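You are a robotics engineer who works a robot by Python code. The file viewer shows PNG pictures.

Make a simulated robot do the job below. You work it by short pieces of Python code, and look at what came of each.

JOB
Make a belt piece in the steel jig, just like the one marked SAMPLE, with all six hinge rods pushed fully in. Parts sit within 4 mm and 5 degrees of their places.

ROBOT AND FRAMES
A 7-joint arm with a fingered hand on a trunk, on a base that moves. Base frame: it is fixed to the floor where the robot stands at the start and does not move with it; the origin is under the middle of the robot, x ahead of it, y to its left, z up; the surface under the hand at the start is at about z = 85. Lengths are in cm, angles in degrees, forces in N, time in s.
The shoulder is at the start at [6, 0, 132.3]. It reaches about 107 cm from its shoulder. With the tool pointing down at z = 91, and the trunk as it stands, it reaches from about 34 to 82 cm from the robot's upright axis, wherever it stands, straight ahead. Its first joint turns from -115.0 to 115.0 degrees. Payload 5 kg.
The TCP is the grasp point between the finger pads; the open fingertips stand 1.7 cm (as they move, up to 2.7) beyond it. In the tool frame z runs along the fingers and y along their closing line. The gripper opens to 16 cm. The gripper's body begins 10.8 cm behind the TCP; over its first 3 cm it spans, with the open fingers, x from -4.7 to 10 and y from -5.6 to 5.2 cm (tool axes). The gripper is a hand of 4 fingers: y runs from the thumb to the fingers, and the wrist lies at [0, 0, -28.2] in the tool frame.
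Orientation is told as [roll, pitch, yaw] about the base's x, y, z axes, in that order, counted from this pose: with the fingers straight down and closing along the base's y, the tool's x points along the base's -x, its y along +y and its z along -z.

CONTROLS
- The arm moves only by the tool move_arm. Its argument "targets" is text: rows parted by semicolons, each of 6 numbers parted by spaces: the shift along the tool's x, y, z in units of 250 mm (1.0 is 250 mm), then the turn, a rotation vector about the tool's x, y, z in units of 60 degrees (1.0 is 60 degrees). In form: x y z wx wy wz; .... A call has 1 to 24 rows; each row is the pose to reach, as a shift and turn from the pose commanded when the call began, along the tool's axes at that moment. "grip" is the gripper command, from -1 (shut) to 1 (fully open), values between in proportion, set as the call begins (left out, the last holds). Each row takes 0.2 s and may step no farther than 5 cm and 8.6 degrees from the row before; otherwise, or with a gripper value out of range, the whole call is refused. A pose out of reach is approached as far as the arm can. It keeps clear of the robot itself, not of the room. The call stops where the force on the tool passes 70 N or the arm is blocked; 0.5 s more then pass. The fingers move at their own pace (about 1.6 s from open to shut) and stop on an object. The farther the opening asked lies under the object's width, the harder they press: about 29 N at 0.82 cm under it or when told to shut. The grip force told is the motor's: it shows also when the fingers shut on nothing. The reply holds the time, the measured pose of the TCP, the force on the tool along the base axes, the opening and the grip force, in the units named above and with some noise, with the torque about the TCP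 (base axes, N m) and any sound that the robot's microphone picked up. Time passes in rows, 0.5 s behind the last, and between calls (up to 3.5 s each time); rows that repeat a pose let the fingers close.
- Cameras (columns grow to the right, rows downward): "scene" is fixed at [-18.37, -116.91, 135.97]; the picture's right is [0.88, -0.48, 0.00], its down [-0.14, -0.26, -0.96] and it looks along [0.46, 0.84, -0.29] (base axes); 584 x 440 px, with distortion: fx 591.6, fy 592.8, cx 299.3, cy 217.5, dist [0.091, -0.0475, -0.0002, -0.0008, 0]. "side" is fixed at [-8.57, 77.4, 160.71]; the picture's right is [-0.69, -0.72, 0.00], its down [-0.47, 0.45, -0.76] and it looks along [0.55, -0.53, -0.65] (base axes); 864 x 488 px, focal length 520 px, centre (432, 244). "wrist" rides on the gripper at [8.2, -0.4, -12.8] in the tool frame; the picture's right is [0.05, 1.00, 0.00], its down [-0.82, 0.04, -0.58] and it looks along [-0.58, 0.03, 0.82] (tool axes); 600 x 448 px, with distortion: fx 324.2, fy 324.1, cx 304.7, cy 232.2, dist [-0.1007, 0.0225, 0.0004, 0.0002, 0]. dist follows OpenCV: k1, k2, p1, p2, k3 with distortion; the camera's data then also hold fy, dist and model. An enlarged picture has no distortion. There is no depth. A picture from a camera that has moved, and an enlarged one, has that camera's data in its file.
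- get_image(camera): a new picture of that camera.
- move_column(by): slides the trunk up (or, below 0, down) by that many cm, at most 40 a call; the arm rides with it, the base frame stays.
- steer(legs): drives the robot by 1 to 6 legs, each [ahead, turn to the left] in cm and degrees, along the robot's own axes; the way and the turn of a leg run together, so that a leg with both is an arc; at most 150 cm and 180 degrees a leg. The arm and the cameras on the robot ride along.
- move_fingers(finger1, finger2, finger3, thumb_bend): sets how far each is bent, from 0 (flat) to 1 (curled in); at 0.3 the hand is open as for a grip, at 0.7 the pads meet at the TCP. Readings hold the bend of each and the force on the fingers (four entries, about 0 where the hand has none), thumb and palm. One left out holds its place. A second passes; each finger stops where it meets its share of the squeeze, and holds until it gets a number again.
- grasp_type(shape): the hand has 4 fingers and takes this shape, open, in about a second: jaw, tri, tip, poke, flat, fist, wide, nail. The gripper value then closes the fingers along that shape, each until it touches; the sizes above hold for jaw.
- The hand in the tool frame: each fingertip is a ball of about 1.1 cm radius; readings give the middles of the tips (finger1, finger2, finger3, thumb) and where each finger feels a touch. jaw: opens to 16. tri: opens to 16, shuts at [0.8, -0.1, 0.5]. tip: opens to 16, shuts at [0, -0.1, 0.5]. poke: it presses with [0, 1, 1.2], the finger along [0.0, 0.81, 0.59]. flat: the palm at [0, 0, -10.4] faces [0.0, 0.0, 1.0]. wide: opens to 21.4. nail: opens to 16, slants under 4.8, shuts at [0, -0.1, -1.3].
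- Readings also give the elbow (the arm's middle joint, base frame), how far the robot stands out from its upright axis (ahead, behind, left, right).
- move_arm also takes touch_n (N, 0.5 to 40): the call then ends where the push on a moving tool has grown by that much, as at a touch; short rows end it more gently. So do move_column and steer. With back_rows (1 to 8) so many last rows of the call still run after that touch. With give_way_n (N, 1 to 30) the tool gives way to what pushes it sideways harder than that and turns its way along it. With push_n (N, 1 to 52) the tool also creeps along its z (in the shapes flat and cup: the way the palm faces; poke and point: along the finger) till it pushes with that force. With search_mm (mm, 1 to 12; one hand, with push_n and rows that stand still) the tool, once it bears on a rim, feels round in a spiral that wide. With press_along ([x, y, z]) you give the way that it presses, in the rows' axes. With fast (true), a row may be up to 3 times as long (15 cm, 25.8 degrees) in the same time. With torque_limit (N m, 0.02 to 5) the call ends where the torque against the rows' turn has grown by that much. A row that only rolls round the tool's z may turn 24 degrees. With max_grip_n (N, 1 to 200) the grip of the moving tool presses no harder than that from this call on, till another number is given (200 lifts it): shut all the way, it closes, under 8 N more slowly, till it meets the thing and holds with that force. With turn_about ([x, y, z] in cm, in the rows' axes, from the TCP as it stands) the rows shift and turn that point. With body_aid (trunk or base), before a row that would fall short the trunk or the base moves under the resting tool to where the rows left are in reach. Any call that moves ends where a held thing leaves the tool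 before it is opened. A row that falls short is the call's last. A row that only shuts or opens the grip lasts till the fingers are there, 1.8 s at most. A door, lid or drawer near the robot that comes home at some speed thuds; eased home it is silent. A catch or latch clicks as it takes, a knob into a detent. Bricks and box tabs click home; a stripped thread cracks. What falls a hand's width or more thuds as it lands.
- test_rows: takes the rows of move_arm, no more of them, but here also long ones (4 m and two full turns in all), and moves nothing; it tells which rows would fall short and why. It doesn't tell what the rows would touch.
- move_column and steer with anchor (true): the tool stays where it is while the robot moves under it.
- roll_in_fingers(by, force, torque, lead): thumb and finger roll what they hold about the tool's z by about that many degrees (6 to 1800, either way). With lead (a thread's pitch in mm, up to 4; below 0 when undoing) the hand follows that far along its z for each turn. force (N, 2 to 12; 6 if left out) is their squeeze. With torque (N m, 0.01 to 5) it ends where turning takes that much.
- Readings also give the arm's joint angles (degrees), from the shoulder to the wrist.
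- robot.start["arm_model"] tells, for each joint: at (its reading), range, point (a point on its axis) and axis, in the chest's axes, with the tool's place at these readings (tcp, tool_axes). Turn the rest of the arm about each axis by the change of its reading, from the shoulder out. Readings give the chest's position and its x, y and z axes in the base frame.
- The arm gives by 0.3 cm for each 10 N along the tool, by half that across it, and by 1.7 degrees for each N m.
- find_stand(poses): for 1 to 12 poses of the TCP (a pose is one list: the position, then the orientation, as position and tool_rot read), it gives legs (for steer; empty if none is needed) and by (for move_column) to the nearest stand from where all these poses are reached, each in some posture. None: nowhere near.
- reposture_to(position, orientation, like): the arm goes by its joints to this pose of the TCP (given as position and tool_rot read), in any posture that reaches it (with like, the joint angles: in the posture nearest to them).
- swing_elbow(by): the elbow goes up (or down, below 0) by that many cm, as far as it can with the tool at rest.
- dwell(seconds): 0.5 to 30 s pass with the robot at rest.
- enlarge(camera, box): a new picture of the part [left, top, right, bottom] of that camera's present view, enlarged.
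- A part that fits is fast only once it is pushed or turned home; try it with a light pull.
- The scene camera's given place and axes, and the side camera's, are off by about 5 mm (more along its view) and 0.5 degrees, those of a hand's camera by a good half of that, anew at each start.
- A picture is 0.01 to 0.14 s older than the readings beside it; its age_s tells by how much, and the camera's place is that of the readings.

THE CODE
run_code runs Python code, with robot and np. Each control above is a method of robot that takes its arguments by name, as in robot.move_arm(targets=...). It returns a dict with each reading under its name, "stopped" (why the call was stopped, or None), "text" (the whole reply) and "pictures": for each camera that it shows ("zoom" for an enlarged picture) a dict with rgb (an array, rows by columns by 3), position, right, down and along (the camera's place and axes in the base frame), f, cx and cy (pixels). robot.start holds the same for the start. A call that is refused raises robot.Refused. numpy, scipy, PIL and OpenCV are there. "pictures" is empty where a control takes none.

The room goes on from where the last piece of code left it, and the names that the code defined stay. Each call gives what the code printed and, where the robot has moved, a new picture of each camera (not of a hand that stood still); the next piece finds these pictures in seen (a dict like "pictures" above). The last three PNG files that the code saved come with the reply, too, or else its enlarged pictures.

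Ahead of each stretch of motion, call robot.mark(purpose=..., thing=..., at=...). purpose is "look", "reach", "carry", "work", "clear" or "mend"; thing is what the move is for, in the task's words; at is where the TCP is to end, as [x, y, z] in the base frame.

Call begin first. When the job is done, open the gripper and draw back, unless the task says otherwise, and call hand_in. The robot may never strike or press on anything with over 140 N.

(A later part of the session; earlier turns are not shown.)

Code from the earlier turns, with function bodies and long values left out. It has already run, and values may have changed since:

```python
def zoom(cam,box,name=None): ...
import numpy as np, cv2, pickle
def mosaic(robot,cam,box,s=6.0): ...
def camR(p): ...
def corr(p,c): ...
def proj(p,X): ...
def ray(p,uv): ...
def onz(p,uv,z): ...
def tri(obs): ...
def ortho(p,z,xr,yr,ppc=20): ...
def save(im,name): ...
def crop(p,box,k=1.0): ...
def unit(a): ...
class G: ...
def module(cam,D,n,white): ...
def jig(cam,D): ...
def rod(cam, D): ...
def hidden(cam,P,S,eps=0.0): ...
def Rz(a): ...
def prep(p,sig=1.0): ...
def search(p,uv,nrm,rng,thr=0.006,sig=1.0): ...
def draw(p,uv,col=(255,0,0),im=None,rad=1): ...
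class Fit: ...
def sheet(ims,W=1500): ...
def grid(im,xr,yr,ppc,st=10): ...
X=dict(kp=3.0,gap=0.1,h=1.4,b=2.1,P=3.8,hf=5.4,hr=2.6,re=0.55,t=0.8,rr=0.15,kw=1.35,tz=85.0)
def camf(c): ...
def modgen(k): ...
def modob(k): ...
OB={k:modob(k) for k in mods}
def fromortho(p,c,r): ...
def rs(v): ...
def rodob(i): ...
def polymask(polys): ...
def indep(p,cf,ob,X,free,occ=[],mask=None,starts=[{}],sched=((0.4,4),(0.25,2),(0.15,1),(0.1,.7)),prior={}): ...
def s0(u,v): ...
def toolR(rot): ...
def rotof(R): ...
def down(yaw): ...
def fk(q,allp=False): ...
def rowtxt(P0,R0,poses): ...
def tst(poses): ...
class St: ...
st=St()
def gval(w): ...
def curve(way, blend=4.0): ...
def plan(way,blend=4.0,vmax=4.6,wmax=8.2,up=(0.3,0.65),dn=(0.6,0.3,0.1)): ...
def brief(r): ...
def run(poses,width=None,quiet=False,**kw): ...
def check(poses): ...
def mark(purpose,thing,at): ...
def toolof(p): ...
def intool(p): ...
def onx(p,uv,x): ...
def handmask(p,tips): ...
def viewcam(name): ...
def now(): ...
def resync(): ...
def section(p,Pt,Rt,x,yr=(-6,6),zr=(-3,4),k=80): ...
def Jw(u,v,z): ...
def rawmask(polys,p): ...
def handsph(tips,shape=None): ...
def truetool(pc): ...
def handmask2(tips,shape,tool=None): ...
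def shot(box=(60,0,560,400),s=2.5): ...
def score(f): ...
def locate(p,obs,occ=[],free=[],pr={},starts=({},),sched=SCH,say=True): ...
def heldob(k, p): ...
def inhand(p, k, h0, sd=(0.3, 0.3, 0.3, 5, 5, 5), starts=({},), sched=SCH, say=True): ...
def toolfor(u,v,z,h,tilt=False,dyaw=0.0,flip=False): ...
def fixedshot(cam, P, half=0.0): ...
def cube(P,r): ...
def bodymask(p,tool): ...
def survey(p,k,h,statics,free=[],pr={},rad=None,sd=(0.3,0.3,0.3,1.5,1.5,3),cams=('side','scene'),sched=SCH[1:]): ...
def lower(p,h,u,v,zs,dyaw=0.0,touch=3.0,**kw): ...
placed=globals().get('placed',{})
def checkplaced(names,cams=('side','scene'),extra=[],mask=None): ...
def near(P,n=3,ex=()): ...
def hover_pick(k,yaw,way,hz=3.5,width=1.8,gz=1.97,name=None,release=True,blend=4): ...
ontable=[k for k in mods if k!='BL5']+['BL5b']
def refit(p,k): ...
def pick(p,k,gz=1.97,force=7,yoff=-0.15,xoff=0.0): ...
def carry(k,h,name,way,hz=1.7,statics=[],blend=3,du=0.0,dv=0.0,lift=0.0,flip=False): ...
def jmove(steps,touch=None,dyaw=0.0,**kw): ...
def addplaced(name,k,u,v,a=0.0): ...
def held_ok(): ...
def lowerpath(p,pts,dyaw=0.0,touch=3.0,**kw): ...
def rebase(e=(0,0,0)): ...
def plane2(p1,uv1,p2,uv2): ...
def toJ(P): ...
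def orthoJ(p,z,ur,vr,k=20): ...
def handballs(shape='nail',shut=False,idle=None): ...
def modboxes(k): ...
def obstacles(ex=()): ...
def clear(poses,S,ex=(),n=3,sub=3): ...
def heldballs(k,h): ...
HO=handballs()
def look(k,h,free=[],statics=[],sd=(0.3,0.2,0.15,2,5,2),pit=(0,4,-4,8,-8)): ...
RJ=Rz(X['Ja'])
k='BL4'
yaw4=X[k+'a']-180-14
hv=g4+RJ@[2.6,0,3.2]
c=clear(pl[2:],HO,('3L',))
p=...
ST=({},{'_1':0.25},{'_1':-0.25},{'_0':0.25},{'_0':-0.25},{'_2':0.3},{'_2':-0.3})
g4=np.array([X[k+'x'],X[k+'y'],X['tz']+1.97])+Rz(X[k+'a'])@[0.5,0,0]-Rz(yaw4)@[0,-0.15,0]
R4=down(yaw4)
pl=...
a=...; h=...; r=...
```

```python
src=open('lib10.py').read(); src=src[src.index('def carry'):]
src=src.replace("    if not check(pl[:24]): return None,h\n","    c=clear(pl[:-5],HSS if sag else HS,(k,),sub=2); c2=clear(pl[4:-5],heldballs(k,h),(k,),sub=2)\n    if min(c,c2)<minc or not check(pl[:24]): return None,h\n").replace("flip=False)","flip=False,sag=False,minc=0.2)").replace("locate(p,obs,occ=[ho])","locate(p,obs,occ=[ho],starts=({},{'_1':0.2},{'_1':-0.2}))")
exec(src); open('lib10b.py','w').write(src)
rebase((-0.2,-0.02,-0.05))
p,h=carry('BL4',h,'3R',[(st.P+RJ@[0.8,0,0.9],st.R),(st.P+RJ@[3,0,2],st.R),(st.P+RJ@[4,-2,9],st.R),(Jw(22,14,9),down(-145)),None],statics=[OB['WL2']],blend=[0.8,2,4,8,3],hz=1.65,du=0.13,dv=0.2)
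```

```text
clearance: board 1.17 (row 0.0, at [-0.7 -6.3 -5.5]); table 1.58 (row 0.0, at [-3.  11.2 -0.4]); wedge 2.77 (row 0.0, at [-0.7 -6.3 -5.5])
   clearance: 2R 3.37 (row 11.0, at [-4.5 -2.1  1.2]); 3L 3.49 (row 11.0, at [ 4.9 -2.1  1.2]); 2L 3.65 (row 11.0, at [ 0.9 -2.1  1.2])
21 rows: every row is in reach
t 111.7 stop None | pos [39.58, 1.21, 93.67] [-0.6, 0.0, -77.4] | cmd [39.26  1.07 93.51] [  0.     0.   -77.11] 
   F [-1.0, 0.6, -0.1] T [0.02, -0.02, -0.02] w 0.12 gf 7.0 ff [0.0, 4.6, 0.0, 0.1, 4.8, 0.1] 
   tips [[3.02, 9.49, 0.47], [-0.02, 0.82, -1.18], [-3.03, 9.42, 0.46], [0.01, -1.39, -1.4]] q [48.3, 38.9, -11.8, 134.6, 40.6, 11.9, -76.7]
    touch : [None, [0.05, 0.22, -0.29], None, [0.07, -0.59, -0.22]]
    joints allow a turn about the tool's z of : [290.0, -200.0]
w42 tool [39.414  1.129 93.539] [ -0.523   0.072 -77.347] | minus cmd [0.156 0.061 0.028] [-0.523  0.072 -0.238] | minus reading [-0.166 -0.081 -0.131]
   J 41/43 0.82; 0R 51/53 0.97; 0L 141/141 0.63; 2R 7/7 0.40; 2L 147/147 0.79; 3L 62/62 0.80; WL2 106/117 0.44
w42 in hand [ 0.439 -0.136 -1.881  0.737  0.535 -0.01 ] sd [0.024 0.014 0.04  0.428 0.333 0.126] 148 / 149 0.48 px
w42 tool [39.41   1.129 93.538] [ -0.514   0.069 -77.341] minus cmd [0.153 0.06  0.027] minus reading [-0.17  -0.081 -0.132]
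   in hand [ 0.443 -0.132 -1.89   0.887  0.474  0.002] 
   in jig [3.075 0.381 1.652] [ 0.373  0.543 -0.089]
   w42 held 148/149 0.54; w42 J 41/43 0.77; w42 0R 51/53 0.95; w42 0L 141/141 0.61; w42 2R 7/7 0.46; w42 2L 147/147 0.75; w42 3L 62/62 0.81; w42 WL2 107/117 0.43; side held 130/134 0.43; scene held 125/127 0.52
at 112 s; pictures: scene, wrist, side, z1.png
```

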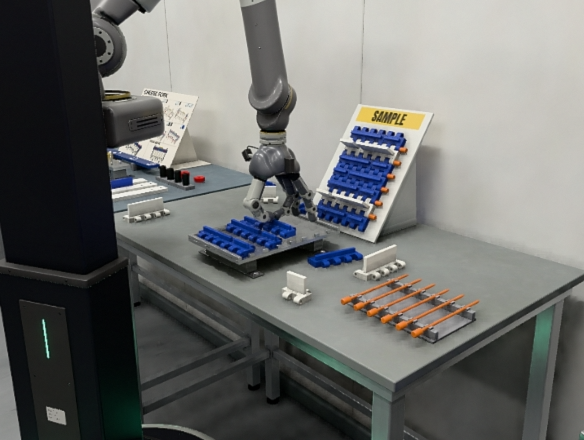

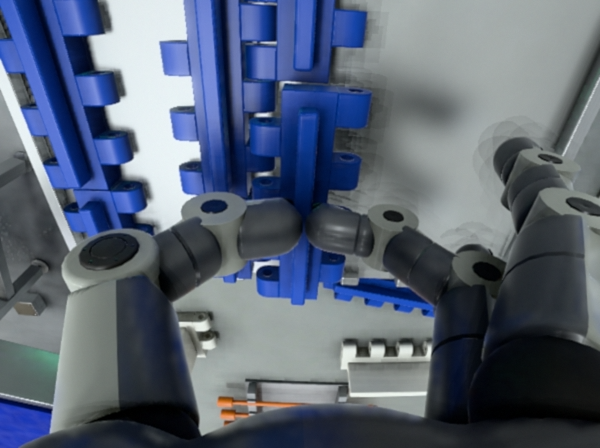

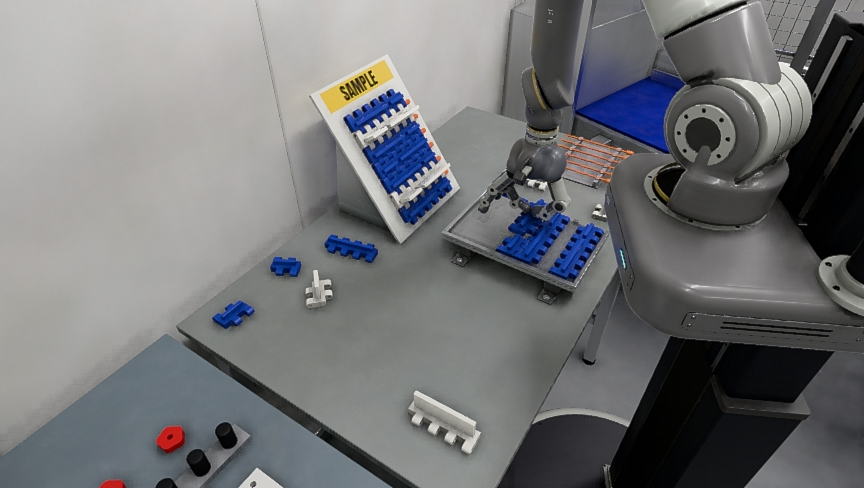

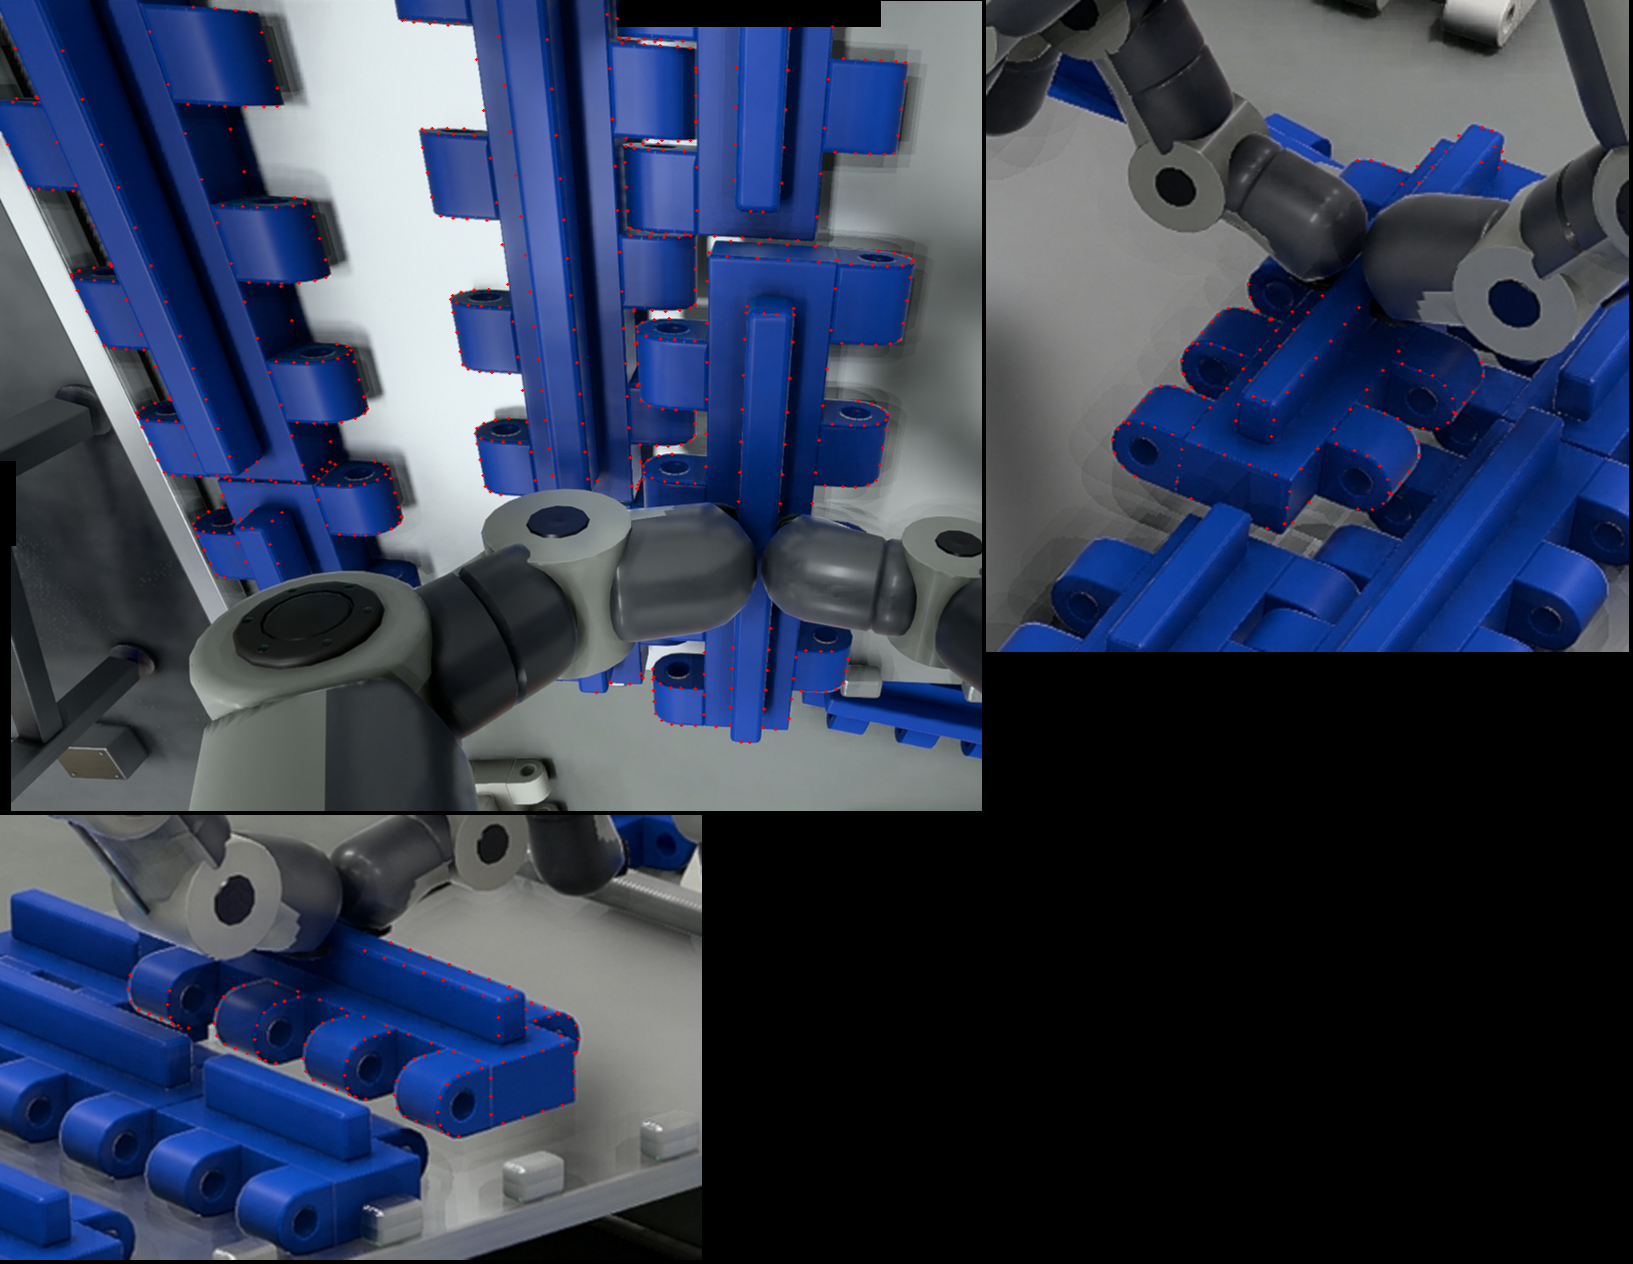

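```python
lowerpath(p,[(3.135,0.28,1.58),(3.135,0.25,1.5),(3.135,0.25,1.48)],touch=None)
p,h,tj,ej=look('BL4',h,statics=[OB['WL2']],pit=(0,))
```

```text
t 112.8 stop None | pos [39.41, 1.17, 93.55] [-0.5, 0.0, -77.4] | cmd [39.29  1.04 93.37] [ -0.51   0.07 -77.25] 
   F [0.8, 0.2, -1.5] T [-0.01, -0.03, -0.02] w 0.12 gf 7.3 ff [0.0, 4.6, 0.1, 0.1, 4.7, 0.1] 
   tips [[3.02, 9.49, 0.47], [-0.02, 0.82, -1.18], [-3.03, 9.42, 0.46], [0.01, -1.39, -1.4]] q [48.9, 38.9, -11.2, 135.1, 40.8, 11.3, -76.9]
    touch : [None, [0.05, 0.28, -0.31], None, [0.03, -0.65, -0.22]]
    joints allow a turn about the tool's z of : [290.0, -200.0]
w43 tool [39.159  1.184 93.462] [ -0.466   0.057 -77.341] minus cmd [-0.136  0.142  0.096] minus reading [-0.251  0.014 -0.088]
   in hand [ 0.443 -0.135 -1.89   0.762  0.55  -0.002] 
   in jig [2.967 0.147 1.576] [ 0.297  0.607 -0.093]
   w43 held 148/149 0.47; w43 J 43/44 0.85; w43 0R 42/46 0.83; w43 0L 147/147 0.70; w43 2R 8/9 0.47; w43 2L 143/143 0.77; w43 3L 61/61 0.82; w43 WL2 99/114 0.33; side held 131/135 0.51; scene held 122/126 0.62
at 113 s; pictures: scene, wrist, side, z1.png
```

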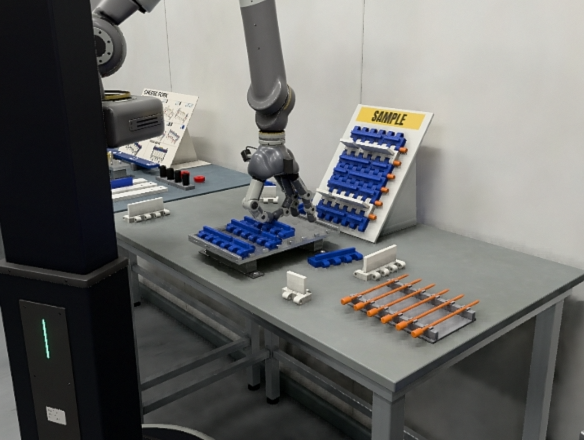

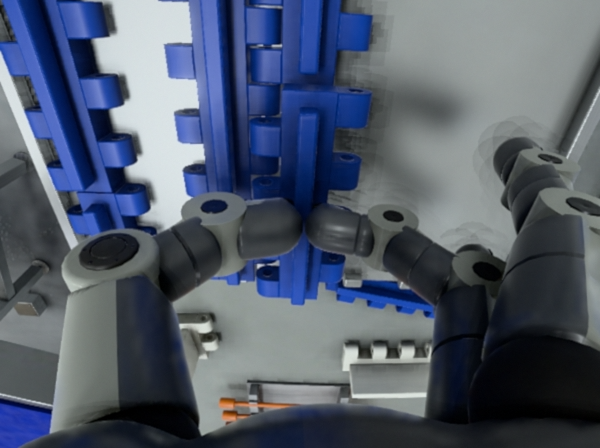

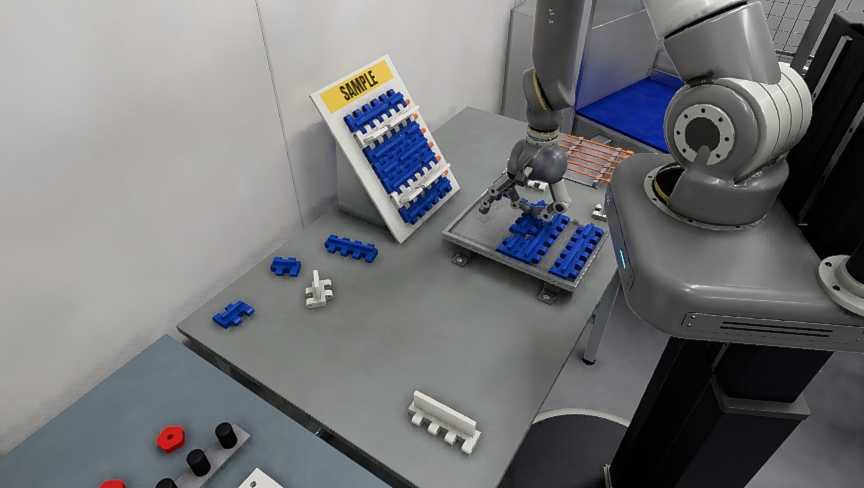

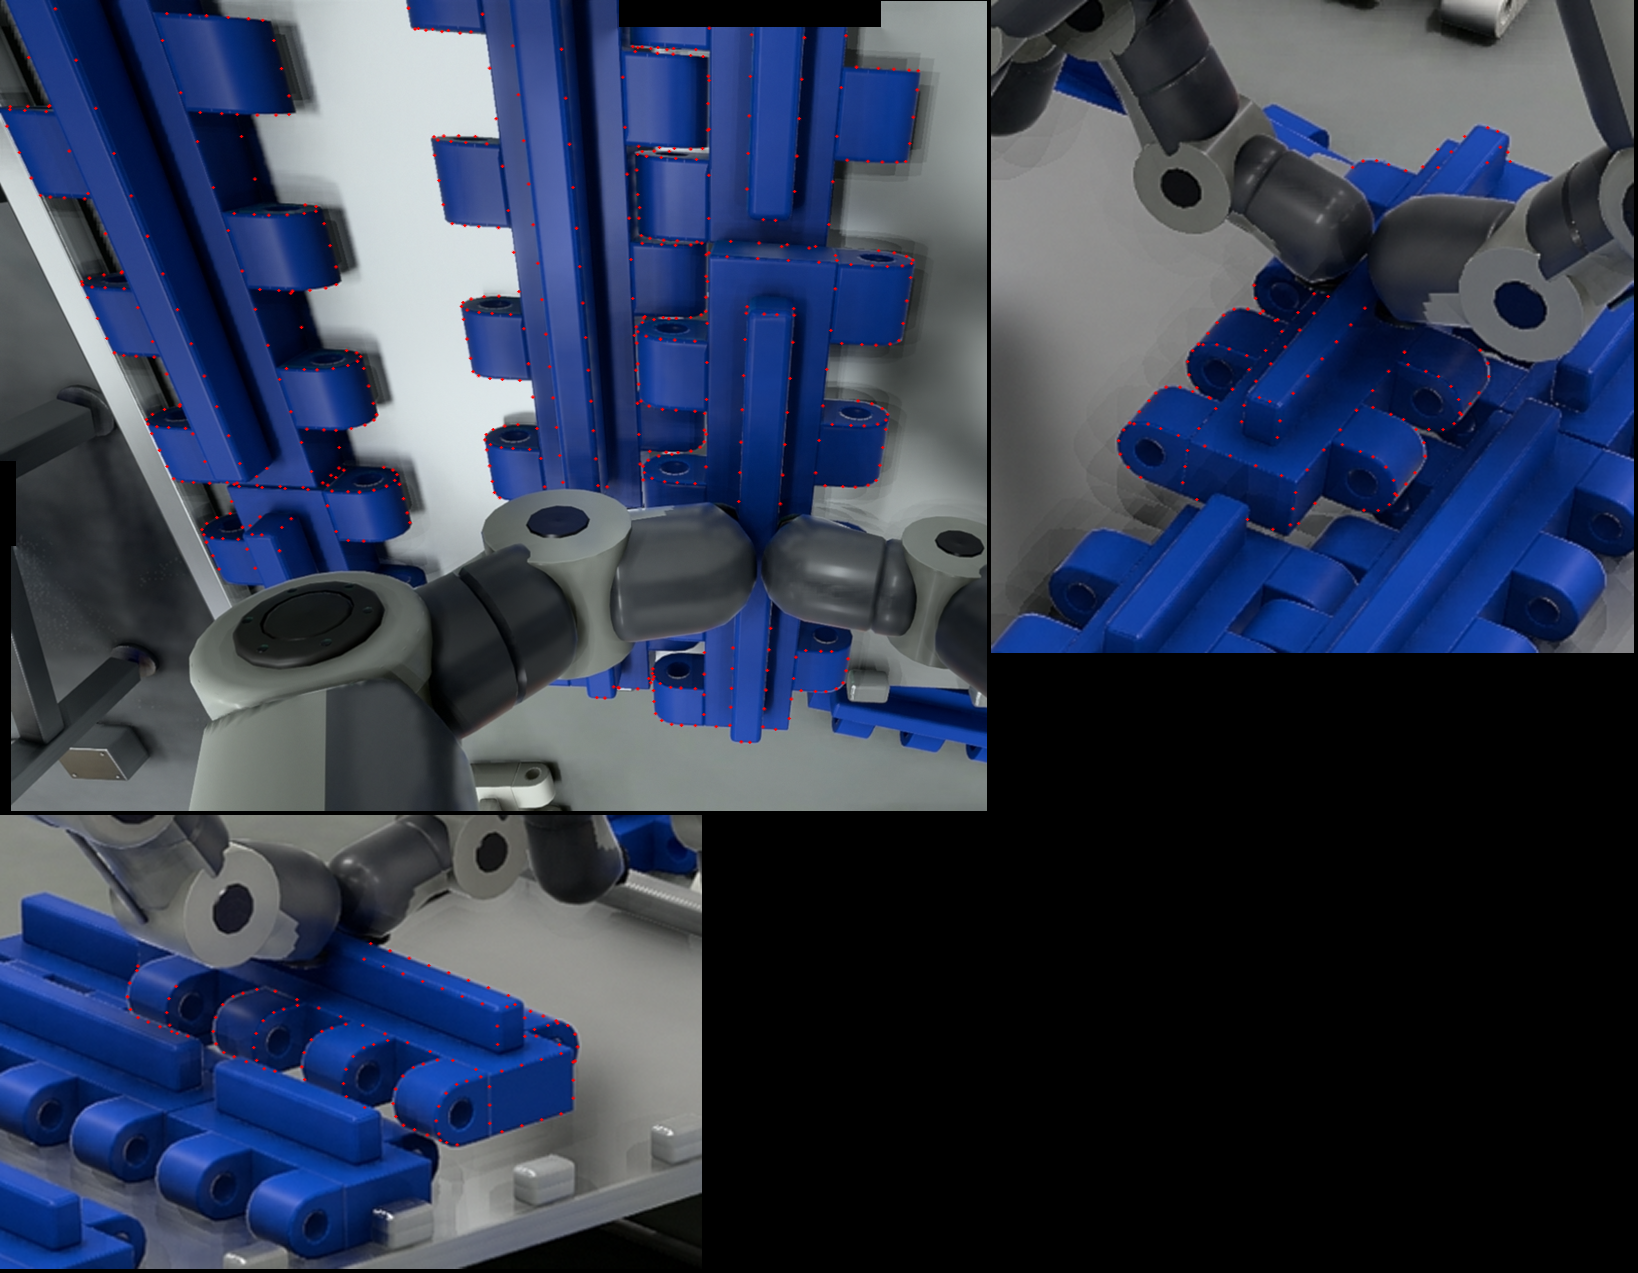

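View /workdir/runs/start0

```text
375M	/workdir/runs/start0
4.0K	/workdir/runs/start0/X0.pk
4.0K	/workdir/runs/start0/X1.pk
4.0K	/workdir/runs/start0/lib.py
4.0K	/workdir/runs/start0/lib10.py
4.0K	/workdir/runs/start0/lib10b.py
4.0K	/workdir/runs/start0/lib11.py
12K	/workdir/runs/start0/lib2.py
4.0K	/workdir/runs/start0/lib3.py
4.0K	/workdir/runs/start0/lib4.py
4.0K	/workdir/runs/start0/lib5.py
4.0K	/workdir/runs/start0/lib6.py
4.0K	/workdir/runs/start0/lib7.py
4.0K	/workdir/runs/start0/lib8.py
4.0K	/workdir/runs/start0/lib9.py
43M	/workdir/runs/start0/m0.pk
4.0K	/workdir/runs/start0/now.json
213M	/workdir/runs/start0/pics
4.0K	/workdir/runs/start0/pics/000_scene.json
340K	/workdir/runs/start0/pics/000_scene.png
4.0K	/workdir/runs/start0/pics/000_side.json
552K	/workdir/runs/start0/pics/000_side.png
4.0K	/workdir/runs/start0/pics/000_wrist.json
324K	/workdir/runs/start0/pics/000_wrist.png
4.0K	/workdir/runs/start0/pics/001_scene.json
340K	/workdir/runs/start0/pics/001_scene.png
4.0K	/workdir/runs/start0/pics/001_side.json
552K	/workdir/runs/start0/pics/001_side.png
4.0K	/workdir/runs/start0/pics/001_wrist.json
324K	/workdir/runs/start0/pics/001_wrist.png
4.0K	/workdir/runs/start0/pics/002_zoom.json
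548K	/workdir/runs/start0/pics/002_zoom.png
4.0K	/workdir/runs/start0/pics/003_zoom.json
364K	/workdir/runs/start0/pics/003_zoom.png
4.0K	/workdir/runs/start0/pics/004_zoom.json
528K	/workdir/runs/start0/pics/004_zoom.png
4.0K	/workdir/runs/start0/pics/005_zoom.json
564K	/workdir/runs/start0/pics/005_zoom.png
4.0K	/workdir/runs/start0/pics/006_zoom.json
560K	/workdir/runs/start0/pics/006_zoom.png
4.0K	/workdir/runs/start0/pics/007_zoom.json
368K	/workdir/runs/start0/pics/007_zoom.png
4.0K	/workdir/runs/start0/pics/008_zoom.json
480K	/workdir/runs/start0/pics/008_zoom.png
4.0K	/workdir/runs/start0/pics/009_zoom.json
468K	/workdir/runs/start0/pics/009_zoom.png
4.0K	/workdir/runs/start0/pics/010_zoom.json
456K	/workdir/runs/start0/pics/010_zoom.png
4.0K	/workdir/runs/start0/pics/011_zoom.json
328K	/workdir/runs/start0/pics/011_zoom.png
4.0K	/workdir/runs/start0/pics/012_zoom.json
300K	/workdir/runs/start0/pics/012_zoom.png
4.0K	/workdir/runs/start0/pics/013_zoom.json
272K	/workdir/runs/start0/pics/013_zoom.png
4.0K	/workdir/runs/start0/pics/014_zoom.json
300K	/workdir/runs/start0/pics/014_zoom.png
4.0K	/workdir/runs/start0/pics/015_zoom.json
316K	/workdir/runs/start0/pics/015_zoom.png
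4.0K	/workdir/runs/start0/pics/016_zoom.json
276K	/workdir/runs/start0/pics/016_zoom.png
4.0K	/workdir/runs/start0/pics/017_zoom.json
476K	/workdir/runs/start0/pics/017_zoom.png
4.0K	/workdir/runs/start0/pics/018_zoom.json
460K	/workdir/runs/start0/pics/018_zoom.png
4.0K	/workdir/runs/start0/pics/019_zoom.json
348K	/workdir/runs/start0/pics/019_zoom.png
4.0K	/workdir/runs/start0/pics/020_zoom.json
480K	/workdir/runs/start0/pics/020_zoom.png
4.0K	/workdir/runs/start0/pics/021_zoom.json
388K	/workdir/runs/start0/pics/021_zoom.png
4.0K	/workdir/runs/start0/pics/022_zoom.json
396K	/workdir/runs/start0/pics/022_zoom.png
4.0K	/workdir/runs/start0/pics/023_zoom.json
392K	/workdir/runs/start0/pics/023_zoom.png
4.0K	/workdir/runs/start0/pics/024_zoom.json
504K	/workdir/runs/start0/pics/024_zoom.png
4.0K	/workdir/runs/start0/pics/025_zoom.json
388K	/workdir/runs/start0/pics/025_zoom.png
4.0K	/workdir/runs/start0/pics/026_zoom.json
548K	/workdir/runs/start0/pics/026_zoom.png
4.0K	/workdir/runs/start0/pics/027_zoom.json
408K	/workdir/runs/start0/pics/027_zoom.png
4.0K	/workdir/runs/start0/pics/028_zoom.json
504K	/workdir/runs/start0/pics/028_zoom.png
4.0K	/workdir/runs/start0/pics/029_zoom.json
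384K	/workdir/runs/start0/pics/029_zoom.png
4.0K	/workdir/runs/start0/pics/030_zoom.json
556K	/workdir/runs/start0/pics/030_zoom.png
4.0K	/workdir/runs/start0/pics/031_zoom.json
516K	/workdir/runs/start0/pics/031_zoom.png
4.0K	/workdir/runs/start0/pics/032_zoom.json
512K	/workdir/runs/start0/pics/032_zoom.png
4.0K	/workdir/runs/start0/pics/033_zoom.json
408K	/workdir/runs/start0/pics/033_zoom.png
4.0K	/workdir/runs/start0/pics/034_zoom.json
468K	/workdir/runs/start0/pics/034_zoom.png
4.0K	/workdir/runs/start0/pics/035_zoom.json
444K	/workdir/runs/start0/pics/035_zoom.png
4.0K	/workdir/runs/start0/pics/036_zoom.json
464K	/workdir/runs/start0/pics/036_zoom.png
4.0K	/workdir/runs/start0/pics/037_zoom.json
476K	/workdir/runs/start0/pics/037_zoom.png
4.0K	/workdir/runs/start0/pics/038_zoom.json
460K	/workdir/runs/start0/pics/038_zoom.png
4.0K	/workdir/runs/start0/pics/039_zoom.json
452K	/workdir/runs/start0/pics/039_zoom.png
4.0K	/workdir/runs/start0/pics/040_zoom.json
432K	/workdir/runs/start0/pics/040_zoom.png
4.0K	/workdir/runs/start0/pics/041_zoom.json
440K	/workdir/runs/start0/pics/041_zoom.png
4.0K	/workdir/runs/start0/pics/042_zoom.json
472K	/workdir/runs/start0/pics/042_zoom.png
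4.0K	/workdir/runs/start0/pics/043_zoom.json
456K	/workdir/runs/start0/pics/043_zoom.png
4.0K	/workdir/runs/start0/pics/044_zoom.json
408K	/workdir/runs/start0/pics/044_zoom.png
4.0K	/workdir/runs/start0/pics/045_zoom.json
440K	/workdir/runs/start0/pics/045_zoom.png
4.0K	/workdir/runs/start0/pics/046_zoom.json
444K	/workdir/runs/start0/pics/046_zoom.png
4.0K	/workdir/runs/start0/pics/047_zoom.json
440K	/workdir/runs/start0/pics/047_zoom.png
4.0K	/workdir/runs/start0/pics/048_zoom.json
396K	/workdir/runs/start0/pics/048_zoom.png
4.0K	/workdir/runs/start0/pics/049_zoom.json
312K	/workdir/runs/start0/pics/049_zoom.png
4.0K	/workdir/runs/start0/pics/050_zoom.json
276K	/workdir/runs/start0/pics/050_zoom.png
4.0K	/workdir/runs/start0/pics/051_zoom.json
272K	/workdir/runs/start0/pics/051_zoom.png
4.0K	/workdir/runs/start0/pics/052_zoom.json
344K	/workdir/runs/start0/pics/052_zoom.png
4.0K	/workdir/runs/start0/pics/053_zoom.json
248K	/workdir/runs/start0/pics/053_zoom.png
4.0K	/workdir/runs/start0/pics/054_zoom.json
236K	/workdir/runs/start0/pics/054_zoom.png
4.0K	/workdir/runs/start0/pics/055_zoom.json
324K	/workdir/runs/start0/pics/055_zoom.png
4.0K	/workdir/runs/start0/pics/056_zoom.json
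308K	/workdir/runs/start0/pics/056_zoom.png
4.0K	/workdir/runs/start0/pics/057_zoom.json
328K	/workdir/runs/start0/pics/057_zoom.png
4.0K	/workdir/runs/start0/pics/058_zoom.json
356K	/workdir/runs/start0/pics/058_zoom.png
4.0K	/workdir/runs/start0/pics/059_zoom.json
240K	/workdir/runs/start0/pics/059_zoom.png
4.0K	/workdir/runs/start0/pics/060_zoom.json
232K	/workdir/runs/start0/pics/060_zoom.png
4.0K	/workdir/runs/start0/pics/061_zoom.json
292K	/workdir/runs/start0/pics/061_zoom.png
4.0K	/workdir/runs/start0/pics/062_zoom.json
300K	/workdir/runs/start0/pics/062_zoom.png
4.0K	/workdir/runs/start0/pics/063_zoom.json
300K	/workdir/runs/start0/pics/063_zoom.png
4.0K	/workdir/runs/start0/pics/064_zoom.json
332K	/workdir/runs/start0/pics/064_zoom.png
4.0K	/workdir/runs/start0/pics/065_zoom.json
268K	/workdir/runs/start0/pics/065_zoom.png
4.0K	/workdir/runs/start0/pics/066_zoom.json
248K	/workdir/runs/start0/pics/066_zoom.png
4.0K	/workdir/runs/start0/pics/067_zoom.json
272K	/workdir/runs/start0/pics/067_zoom.png
4.0K	/workdir/runs/start0/pics/068_zoom.json
284K	/workdir/runs/start0/pics/068_zoom.png
4.0K	/workdir/runs/start0/pics/069_zoom.json
280K	/workdir/runs/start0/pics/069_zoom.png
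4.0K	/workdir/runs/start0/pics/070_zoom.json
340K	/workdir/runs/start0/pics/070_zoom.png
4.0K	/workdir/runs/start0/pics/071_zoom.json
320K	/workdir/runs/start0/pics/071_zoom.png
4.0K	/workdir/runs/start0/pics/072_zoom.json
268K	/workdir/runs/start0/pics/072_zoom.png
4.0K	/workdir/runs/start0/pics/073_zoom.json
256K	/workdir/runs/start0/pics/073_zoom.png
4.0K	/workdir/runs/start0/pics/074_zoom.json
268K	/workdir/runs/start0/pics/074_zoom.png
4.0K	/workdir/runs/start0/pics/075_zoom.json
292K	/workdir/runs/start0/pics/075_zoom.png
4.0K	/workdir/runs/start0/pics/076_zoom.json
280K	/workdir/runs/start0/pics/076_zoom.png
4.0K	/workdir/runs/start0/pics/077_zoom.json
276K	/workdir/runs/start0/pics/077_zoom.png
< truncated lines 183-1110 >
4.0K	/workdir/runs/start0/pics/554_zoom.json
284K	/workdir/runs/start0/pics/554_zoom.png
4.0K	/workdir/runs/start0/pics/555_zoom.json
552K	/workdir/runs/start0/pics/555_zoom.png
4.0K	/workdir/runs/start0/pics/556_zoom.json
352K	/workdir/runs/start0/pics/556_zoom.png
4.0K	/workdir/runs/start0/pics/557_scene.json
336K	/workdir/runs/start0/pics/557_scene.png
4.0K	/workdir/runs/start0/pics/557_side.json
536K	/workdir/runs/start0/pics/557_side.png
4.0K	/workdir/runs/start0/pics/557_wrist.json
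324K	/workdir/runs/start0/pics/557_wrist.png
4.0K	/workdir/runs/start0/pics/558_zoom.json
292K	/workdir/runs/start0/pics/558_zoom.png
4.0K	/workdir/runs/start0/pics/560_zoom.json
280K	/workdir/runs/start0/pics/560_zoom.png
4.0K	/workdir/runs/start0/pics/561_zoom.json
268K	/workdir/runs/start0/pics/561_zoom.png
4.0K	/workdir/runs/start0/pics/562_zoom.json
264K	/workdir/runs/start0/pics/562_zoom.png
4.0K	/workdir/runs/start0/pics/563_zoom.json
316K	/workdir/runs/start0/pics/563_zoom.png
4.0K	/workdir/runs/start0/pics/564_zoom.json
304K	/workdir/runs/start0/pics/564_zoom.png
4.0K	/workdir/runs/start0/pics/565_zoom.json
288K	/workdir/runs/start0/pics/565_zoom.png
4.0K	/workdir/runs/start0/pics/566_zoom.json
308K	/workdir/runs/start0/pics/566_zoom.png
4.0K	/workdir/runs/start0/pics/567_zoom.json
304K	/workdir/runs/start0/pics/567_zoom.png
4.0K	/workdir/runs/start0/pics/568_zoom.json
288K	/workdir/runs/start0/pics/568_zoom.png
4.0K	/workdir/runs/start0/pics/569_zoom.json
548K	/workdir/runs/start0/pics/569_zoom.png
4.0K	/workdir/runs/start0/pics/570_zoom.json
352K	/workdir/runs/start0/pics/570_zoom.png
4.0K	/workdir/runs/start0/pics/571_scene.json
336K	/workdir/runs/start0/pics/571_scene.png
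4.0K	/workdir/runs/start0/pics/571_side.json
536K	/workdir/runs/start0/pics/571_side.png
4.0K	/workdir/runs/start0/pics/571_wrist.json
320K	/workdir/runs/start0/pics/571_wrist.png
4.0K	/workdir/runs/start0/pics/573_zoom.json
284K	/workdir/runs/start0/pics/573_zoom.png
4.0K	/workdir/runs/start0/pics/574_zoom.json
268K	/workdir/runs/start0/pics/574_zoom.png
4.0K	/workdir/runs/start0/pics/575_zoom.json
264K	/workdir/runs/start0/pics/575_zoom.png
4.0K	/workdir/runs/start0/pics/576_zoom.json
316K	/workdir/runs/start0/pics/576_zoom.png
4.0K	/workdir/runs/start0/pics/577_zoom.json
304K	/workdir/runs/start0/pics/577_zoom.png
4.0K	/workdir/runs/start0/pics/578_zoom.json
292K	/workdir/runs/start0/pics/578_zoom.png
4.0K	/workdir/runs/start0/pics/579_zoom.json
308K	/workdir/runs/start0/pics/579_zoom.png
4.0K	/workdir/runs/start0/pics/580_zoom.json
308K	/workdir/runs/start0/pics/580_zoom.png
4.0K	/workdir/runs/start0/pics/581_zoom.json
288K	/workdir/runs/start0/pics/581_zoom.png
4.0K	/workdir/runs/start0/pics/582_zoom.json
548K	/workdir/runs/start0/pics/582_zoom.png
4.0K	/workdir/runs/start0/pics/583_zoom.json
352K	/workdir/runs/start0/pics/583_zoom.png
4.0K	/workdir/runs/start0/pics/584_scene.json
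332K	/workdir/runs/start0/pics/584_scene.png
4.0K	/workdir/runs/start0/pics/584_side.json
540K	/workdir/runs/start0/pics/584_side.png
4.0K	/workdir/runs/start0/pics/584_wrist.json
324K	/workdir/runs/start0/pics/584_wrist.png
4.0K	/workdir/runs/start0/pics/588_zoom.json
272K	/workdir/runs/start0/pics/588_zoom.png
4.0K	/workdir/runs/start0/pics/589_zoom.json
268K	/workdir/runs/start0/pics/589_zoom.png
4.0K	/workdir/runs/start0/pics/590_zoom.json
248K	/workdir/runs/start0/pics/590_zoom.png
4.0K	/workdir/runs/start0/pics/591_zoom.json
292K	/workdir/runs/start0/pics/591_zoom.png
4.0K	/workdir/runs/start0/pics/592_zoom.json
300K	/workdir/runs/start0/pics/592_zoom.png
4.0K	/workdir/runs/start0/pics/593_zoom.json
268K	/workdir/runs/start0/pics/593_zoom.png
4.0K	/workdir/runs/start0/pics/594_zoom.json
280K	/workdir/runs/start0/pics/594_zoom.png
4.0K	/workdir/runs/start0/pics/595_zoom.json
292K	/workdir/runs/start0/pics/595_zoom.png
4.0K	/workdir/runs/start0/pics/596_zoom.json
288K	/workdir/runs/start0/pics/596_zoom.png
4.0K	/workdir/runs/start0/pics/597_zoom.json
552K	/workdir/runs/start0/pics/597_zoom.png
4.0K	/workdir/runs/start0/pics/598_zoom.json
328K	/workdir/runs/start0/pics/598_zoom.png
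4.0K	/workdir/runs/start0/pics/599_scene.json
344K	/workdir/runs/start0/pics/599_scene.png
4.0K	/workdir/runs/start0/pics/599_side.json
544K	/workdir/runs/start0/pics/599_side.png
4.0K	/workdir/runs/start0/pics/599_wrist.json
304K	/workdir/runs/start0/pics/599_wrist.png
4.0K	/workdir/runs/start0/pics/601_zoom.json
328K	/workdir/runs/start0/pics/601_zoom.png
4.0K	/workdir/runs/start0/pics/602_scene.json
344K	/workdir/runs/start0/pics/602_scene.png
4.0K	/workdir/runs/start0/pics/602_side.json
544K	/workdir/runs/start0/pics/602_side.png
4.0K	/workdir/runs/start0/pics/602_wrist.json
304K	/workdir/runs/start0/pics/602_wrist.png
4.0K	/workdir/runs/start0/pics/605_zoom.json
272K	/workdir/runs/start0/pics/605_zoom.png
4.0K	/workdir/runs/start0/pics/606_zoom.json
268K	/workdir/runs/start0/pics/606_zoom.png
4.0K	/workdir/runs/start0/pics/607_zoom.json
296K	/workdir/runs/start0/pics/607_zoom.png
4.0K	/workdir/runs/start0/pics/608_zoom.json
288K	/workdir/runs/start0/pics/608_zoom.png
4.0K	/workdir/runs/start0/pics/609_zoom.json
324K	/workdir/runs/start0/pics/609_zoom.png
4.0K	/workdir/runs/start0/pics/610_scene.json
340K	/workdir/runs/start0/pics/610_scene.png
4.0K	/workdir/runs/start0/pics/610_side.json
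544K	/workdir/runs/start0/pics/610_side.png
4.0K	/workdir/runs/start0/pics/610_wrist.json
292K	/workdir/runs/start0/pics/610_wrist.png
4.0K	/workdir/runs/start0/pics/613_zoom.json
312K	/workdir/runs/start0/pics/613_zoom.png
4.0K	/workdir/runs/start0/pics/614_zoom.json
296K	/workdir/runs/start0/pics/614_zoom.png
4.0K	/workdir/runs/start0/pics/615_zoom.json
272K	/workdir/runs/start0/pics/615_zoom.png
4.0K	/workdir/runs/start0/pics/616_zoom.json
324K	/workdir/runs/start0/pics/616_zoom.png
4.0K	/workdir/runs/start0/pics/617_zoom.json
320K	/workdir/runs/start0/pics/617_zoom.png
4.0K	/workdir/runs/start0/pics/618_zoom.json
300K	/workdir/runs/start0/pics/618_zoom.png
4.0K	/workdir/runs/start0/pics/619_zoom.json
292K	/workdir/runs/start0/pics/619_zoom.png
4.0K	/workdir/runs/start0/pics/620_zoom.json
304K	/workdir/runs/start0/pics/620_zoom.png
4.0K	/workdir/runs/start0/pics/621_zoom.json
288K	/workdir/runs/start0/pics/621_zoom.png
4.0K	/workdir/runs/start0/pics/622_zoom.json
564K	/workdir/runs/start0/pics/622_zoom.png
4.0K	/workdir/runs/start0/pics/623_zoom.json
356K	/workdir/runs/start0/pics/623_zoom.png
4.0K	/workdir/runs/start0/pics/624_scene.json
336K	/workdir/runs/start0/pics/624_scene.png
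4.0K	/workdir/runs/start0/pics/624_side.json
536K	/workdir/runs/start0/pics/624_side.png
4.0K	/workdir/runs/start0/pics/624_wrist.json
336K	/workdir/runs/start0/pics/624_wrist.png
4.0K	/workdir/runs/start0/pics/626_zoom.json
308K	/workdir/runs/start0/pics/626_zoom.png
4.0K	/workdir/runs/start0/pics/627_zoom.json
288K	/workdir/runs/start0/pics/627_zoom.png
4.0K	/workdir/runs/start0/pics/628_zoom.json
272K	/workdir/runs/start0/pics/628_zoom.png
4.0K	/workdir/runs/start0/pics/629_zoom.json
320K	/workdir/runs/start0/pics/629_zoom.png
4.0K	/workdir/runs/start0/pics/630_zoom.json
316K	/workdir/runs/start0/pics/630_zoom.png
4.0K	/workdir/runs/start0/pics/631_zoom.json
296K	/workdir/runs/start0/pics/631_zoom.png
4.0K	/workdir/runs/start0/pics/632_zoom.json
300K	/workdir/runs/start0/pics/632_zoom.png
4.0K	/workdir/runs/start0/pics/633_zoom.json
300K	/workdir/runs/start0/pics/633_zoom.png
4.0K	/workdir/runs/start0/pics/634_zoom.json
288K	/workdir/runs/start0/pics/634_zoom.png
4.0K	/workdir/runs/start0/pics/635_zoom.json
564K	/workdir/runs/start0/pics/635_zoom.png
4.0K	/workdir/runs/start0/pics/636_zoom.json
356K	/workdir/runs/start0/pics/636_zoom.png
4.0K	/workdir/runs/start0/pics/637_scene.json
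332K	/workdir/runs/start0/pics/637_scene.png
4.0K	/workdir/runs/start0/pics/637_side.json
536K	/workdir/runs/start0/pics/637_side.png
4.0K	/workdir/runs/start0/pics/637_wrist.json
332K	/workdir/runs/start0/pics/637_wrist.png
0	/workdir/runs/start0/printed.txt
1.7M	/workdir/runs/start0/z1.png
892K	/workdir/runs/start0/z2.png
860K	/workdir/runs/start0/z3.png
```

```python
import inspect
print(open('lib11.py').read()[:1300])
print(k,h,placed,ontable)
p,h,tj,ej=look(k,h,free=['3L','2R','2L'])
brief(st.r)
```

```text
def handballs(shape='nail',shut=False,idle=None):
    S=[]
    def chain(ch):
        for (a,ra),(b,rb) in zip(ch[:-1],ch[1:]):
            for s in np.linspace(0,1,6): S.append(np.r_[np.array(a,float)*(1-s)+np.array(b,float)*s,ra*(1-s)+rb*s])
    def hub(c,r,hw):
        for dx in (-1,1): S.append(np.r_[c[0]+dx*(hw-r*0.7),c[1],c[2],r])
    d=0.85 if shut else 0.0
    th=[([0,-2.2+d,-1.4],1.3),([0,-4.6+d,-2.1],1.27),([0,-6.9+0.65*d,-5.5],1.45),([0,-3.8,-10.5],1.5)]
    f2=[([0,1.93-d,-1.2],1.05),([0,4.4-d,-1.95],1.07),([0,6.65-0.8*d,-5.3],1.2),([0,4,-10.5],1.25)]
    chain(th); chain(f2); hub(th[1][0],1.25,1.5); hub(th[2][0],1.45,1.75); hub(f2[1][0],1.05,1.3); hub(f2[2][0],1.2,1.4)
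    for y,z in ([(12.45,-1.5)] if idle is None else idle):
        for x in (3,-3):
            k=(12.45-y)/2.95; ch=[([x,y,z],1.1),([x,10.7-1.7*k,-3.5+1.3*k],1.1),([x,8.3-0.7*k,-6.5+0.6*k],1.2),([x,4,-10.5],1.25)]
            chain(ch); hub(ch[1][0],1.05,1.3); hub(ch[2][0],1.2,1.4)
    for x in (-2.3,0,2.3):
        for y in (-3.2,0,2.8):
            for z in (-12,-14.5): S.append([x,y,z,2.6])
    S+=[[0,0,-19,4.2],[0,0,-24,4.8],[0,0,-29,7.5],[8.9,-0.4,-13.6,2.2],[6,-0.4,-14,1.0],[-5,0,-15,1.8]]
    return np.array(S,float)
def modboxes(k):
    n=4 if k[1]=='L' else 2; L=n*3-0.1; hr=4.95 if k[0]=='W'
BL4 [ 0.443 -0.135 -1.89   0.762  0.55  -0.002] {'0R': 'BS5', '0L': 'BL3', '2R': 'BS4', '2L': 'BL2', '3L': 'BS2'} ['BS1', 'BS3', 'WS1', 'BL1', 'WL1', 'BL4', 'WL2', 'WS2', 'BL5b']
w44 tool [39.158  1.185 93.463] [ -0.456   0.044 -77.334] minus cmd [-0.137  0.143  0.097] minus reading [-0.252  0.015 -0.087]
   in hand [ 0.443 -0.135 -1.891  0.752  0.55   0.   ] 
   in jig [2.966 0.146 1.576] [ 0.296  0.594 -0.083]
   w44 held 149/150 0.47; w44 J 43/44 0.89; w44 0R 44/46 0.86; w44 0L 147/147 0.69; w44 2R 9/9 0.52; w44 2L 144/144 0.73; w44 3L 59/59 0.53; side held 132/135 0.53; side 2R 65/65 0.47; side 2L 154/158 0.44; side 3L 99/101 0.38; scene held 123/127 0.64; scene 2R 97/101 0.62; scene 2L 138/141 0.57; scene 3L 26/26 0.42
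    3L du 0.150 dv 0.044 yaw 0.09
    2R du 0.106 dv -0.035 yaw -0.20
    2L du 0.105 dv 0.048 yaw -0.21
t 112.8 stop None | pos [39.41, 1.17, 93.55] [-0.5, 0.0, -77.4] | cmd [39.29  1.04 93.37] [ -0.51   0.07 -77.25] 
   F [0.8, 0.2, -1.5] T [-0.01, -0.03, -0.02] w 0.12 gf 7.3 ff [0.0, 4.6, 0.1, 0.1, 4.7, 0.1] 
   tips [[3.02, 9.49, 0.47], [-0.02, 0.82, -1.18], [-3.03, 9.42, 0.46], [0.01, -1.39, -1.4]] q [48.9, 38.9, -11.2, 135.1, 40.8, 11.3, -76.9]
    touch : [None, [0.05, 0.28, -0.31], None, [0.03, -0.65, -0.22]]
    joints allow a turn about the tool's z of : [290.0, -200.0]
at 113 s; pictures: none, as the robot has not moved
```

View /workdir/runs/start0/z1.png

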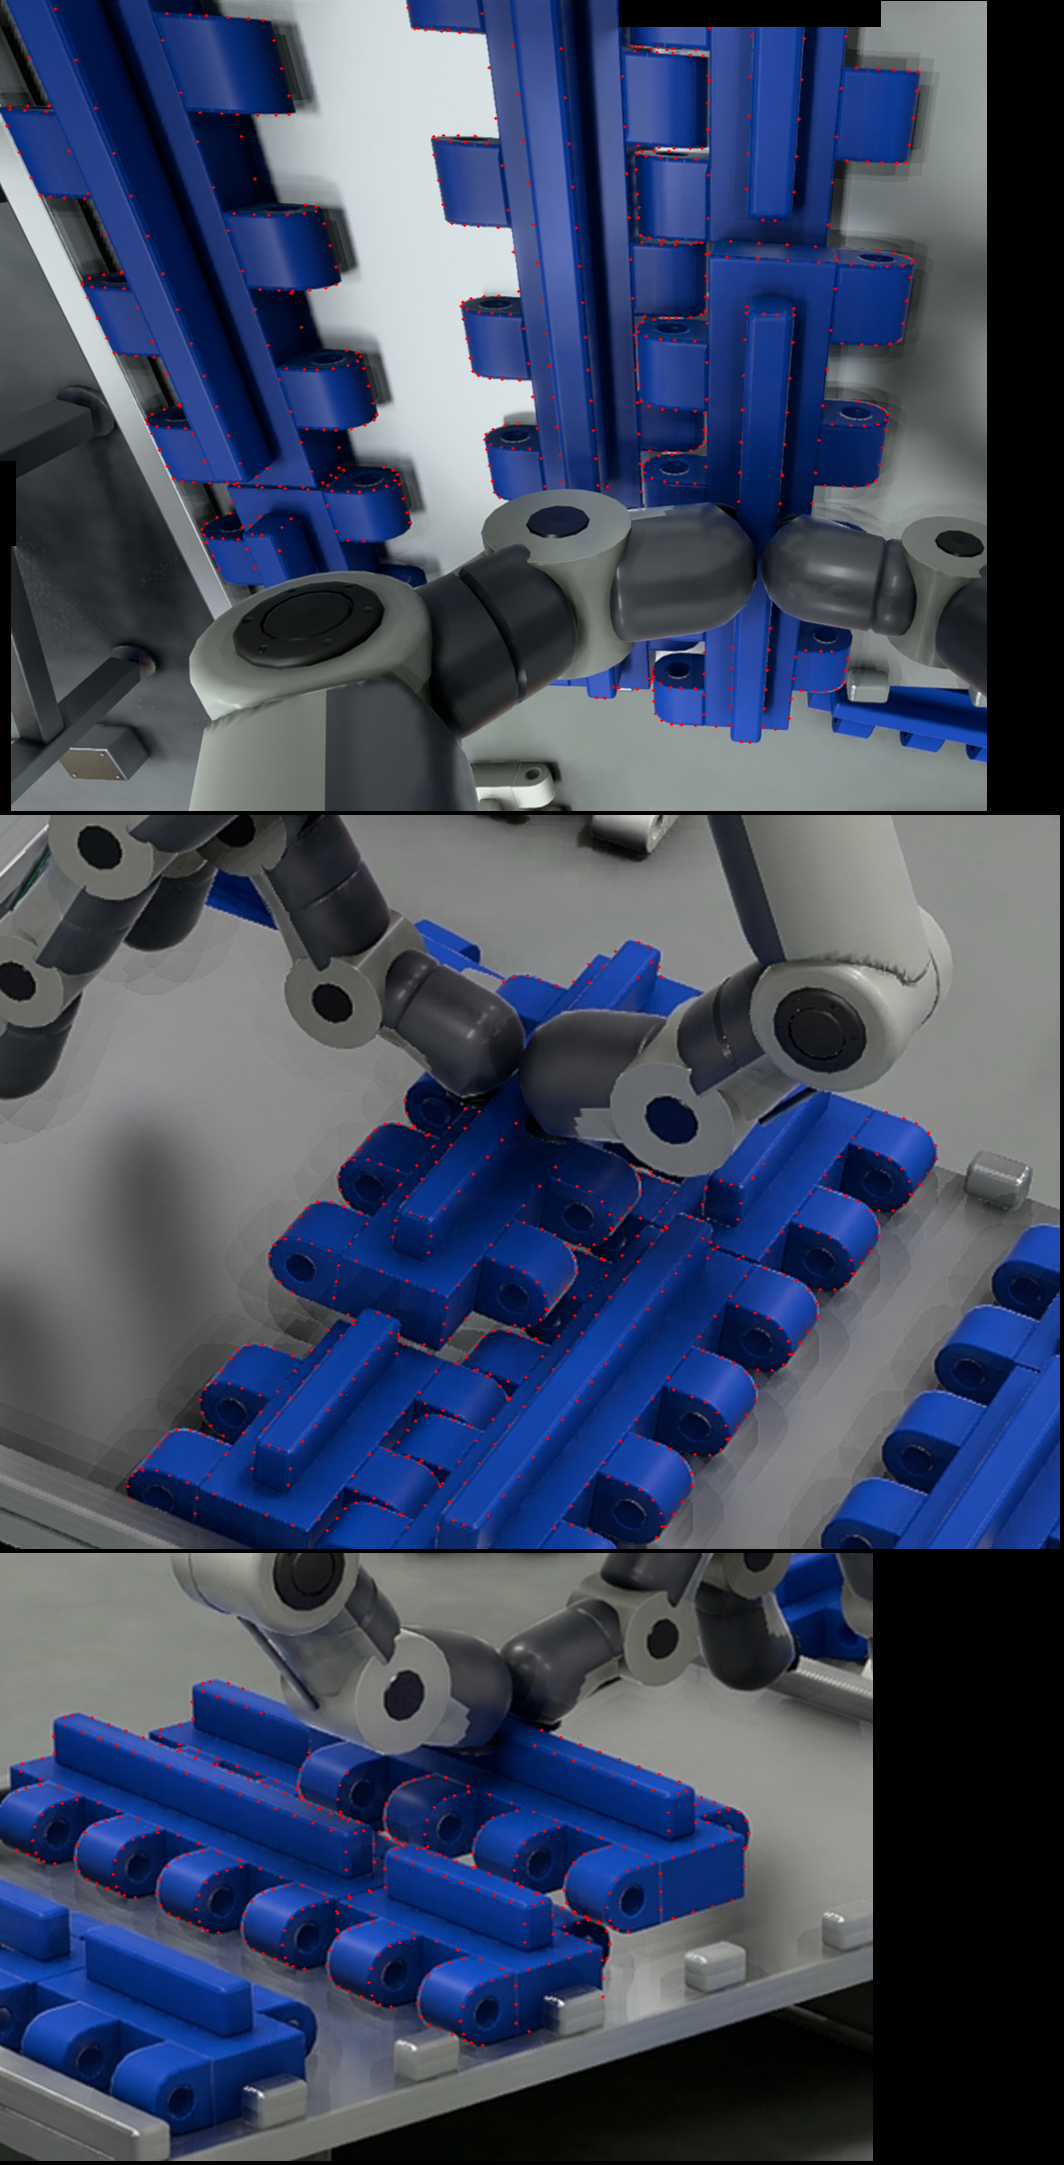

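```python
mark('carry',st.thing,Jw(3.05-0.443,0.15,1.95))
r=lowerpath(p,[(3.12,0.15,1.53),(3.14,0.15,1.48)],touch=3)
p,h,tj,ej=look(k,h)
```

```text
t 113.4 stop None | pos [39.47, 1.06, 93.42] [-0.6, 0.0, -77.4] | cmd [39.2   1.02 93.37] [ -0.46   0.04 -77.25] 
   F [-0.3, 0.6, 0.3] T [0.01, 0.0, 0.01] w 0.12 gf 7.0 ff [0.0, 4.6, 0.0, 0.0, 4.6, 0.1] 
   tips [[3.02, 9.49, 0.47], [-0.02, 0.82, -1.18], [-3.03, 9.42, 0.46], [0.01, -1.39, -1.4]] q [49.2, 39.2, -11.1, 134.7, 40.8, 11.2, -77.0]
    touch : [None, [0.07, 0.19, -0.25], None, [0.08, -0.62, -0.2]]
    joints allow a turn about the tool's z of : [290.0, -200.0]
w45 tool [39.232  1.05  93.288] [ -0.489   0.14  -77.34 ] minus cmd [ 0.032  0.033 -0.079] minus reading [-0.238 -0.01  -0.132]
   in hand [ 0.439 -0.128 -1.88   0.916  0.41  -0.05 ] 
   in jig [3.107 0.194 1.412] [ 0.427  0.549 -0.139]
   w45 held 146/148 0.62; w45 J 42/43 0.92; w45 0R 45/47 1.01; w45 0L 138/138 0.60; w45 2R 10/10 0.47; w45 2L 142/142 0.74; w45 3L 59/59 0.57; side held 133/134 0.58; scene held 105/107 0.68
at 113 s; pictures: scene, wrist, side, z1.png
```

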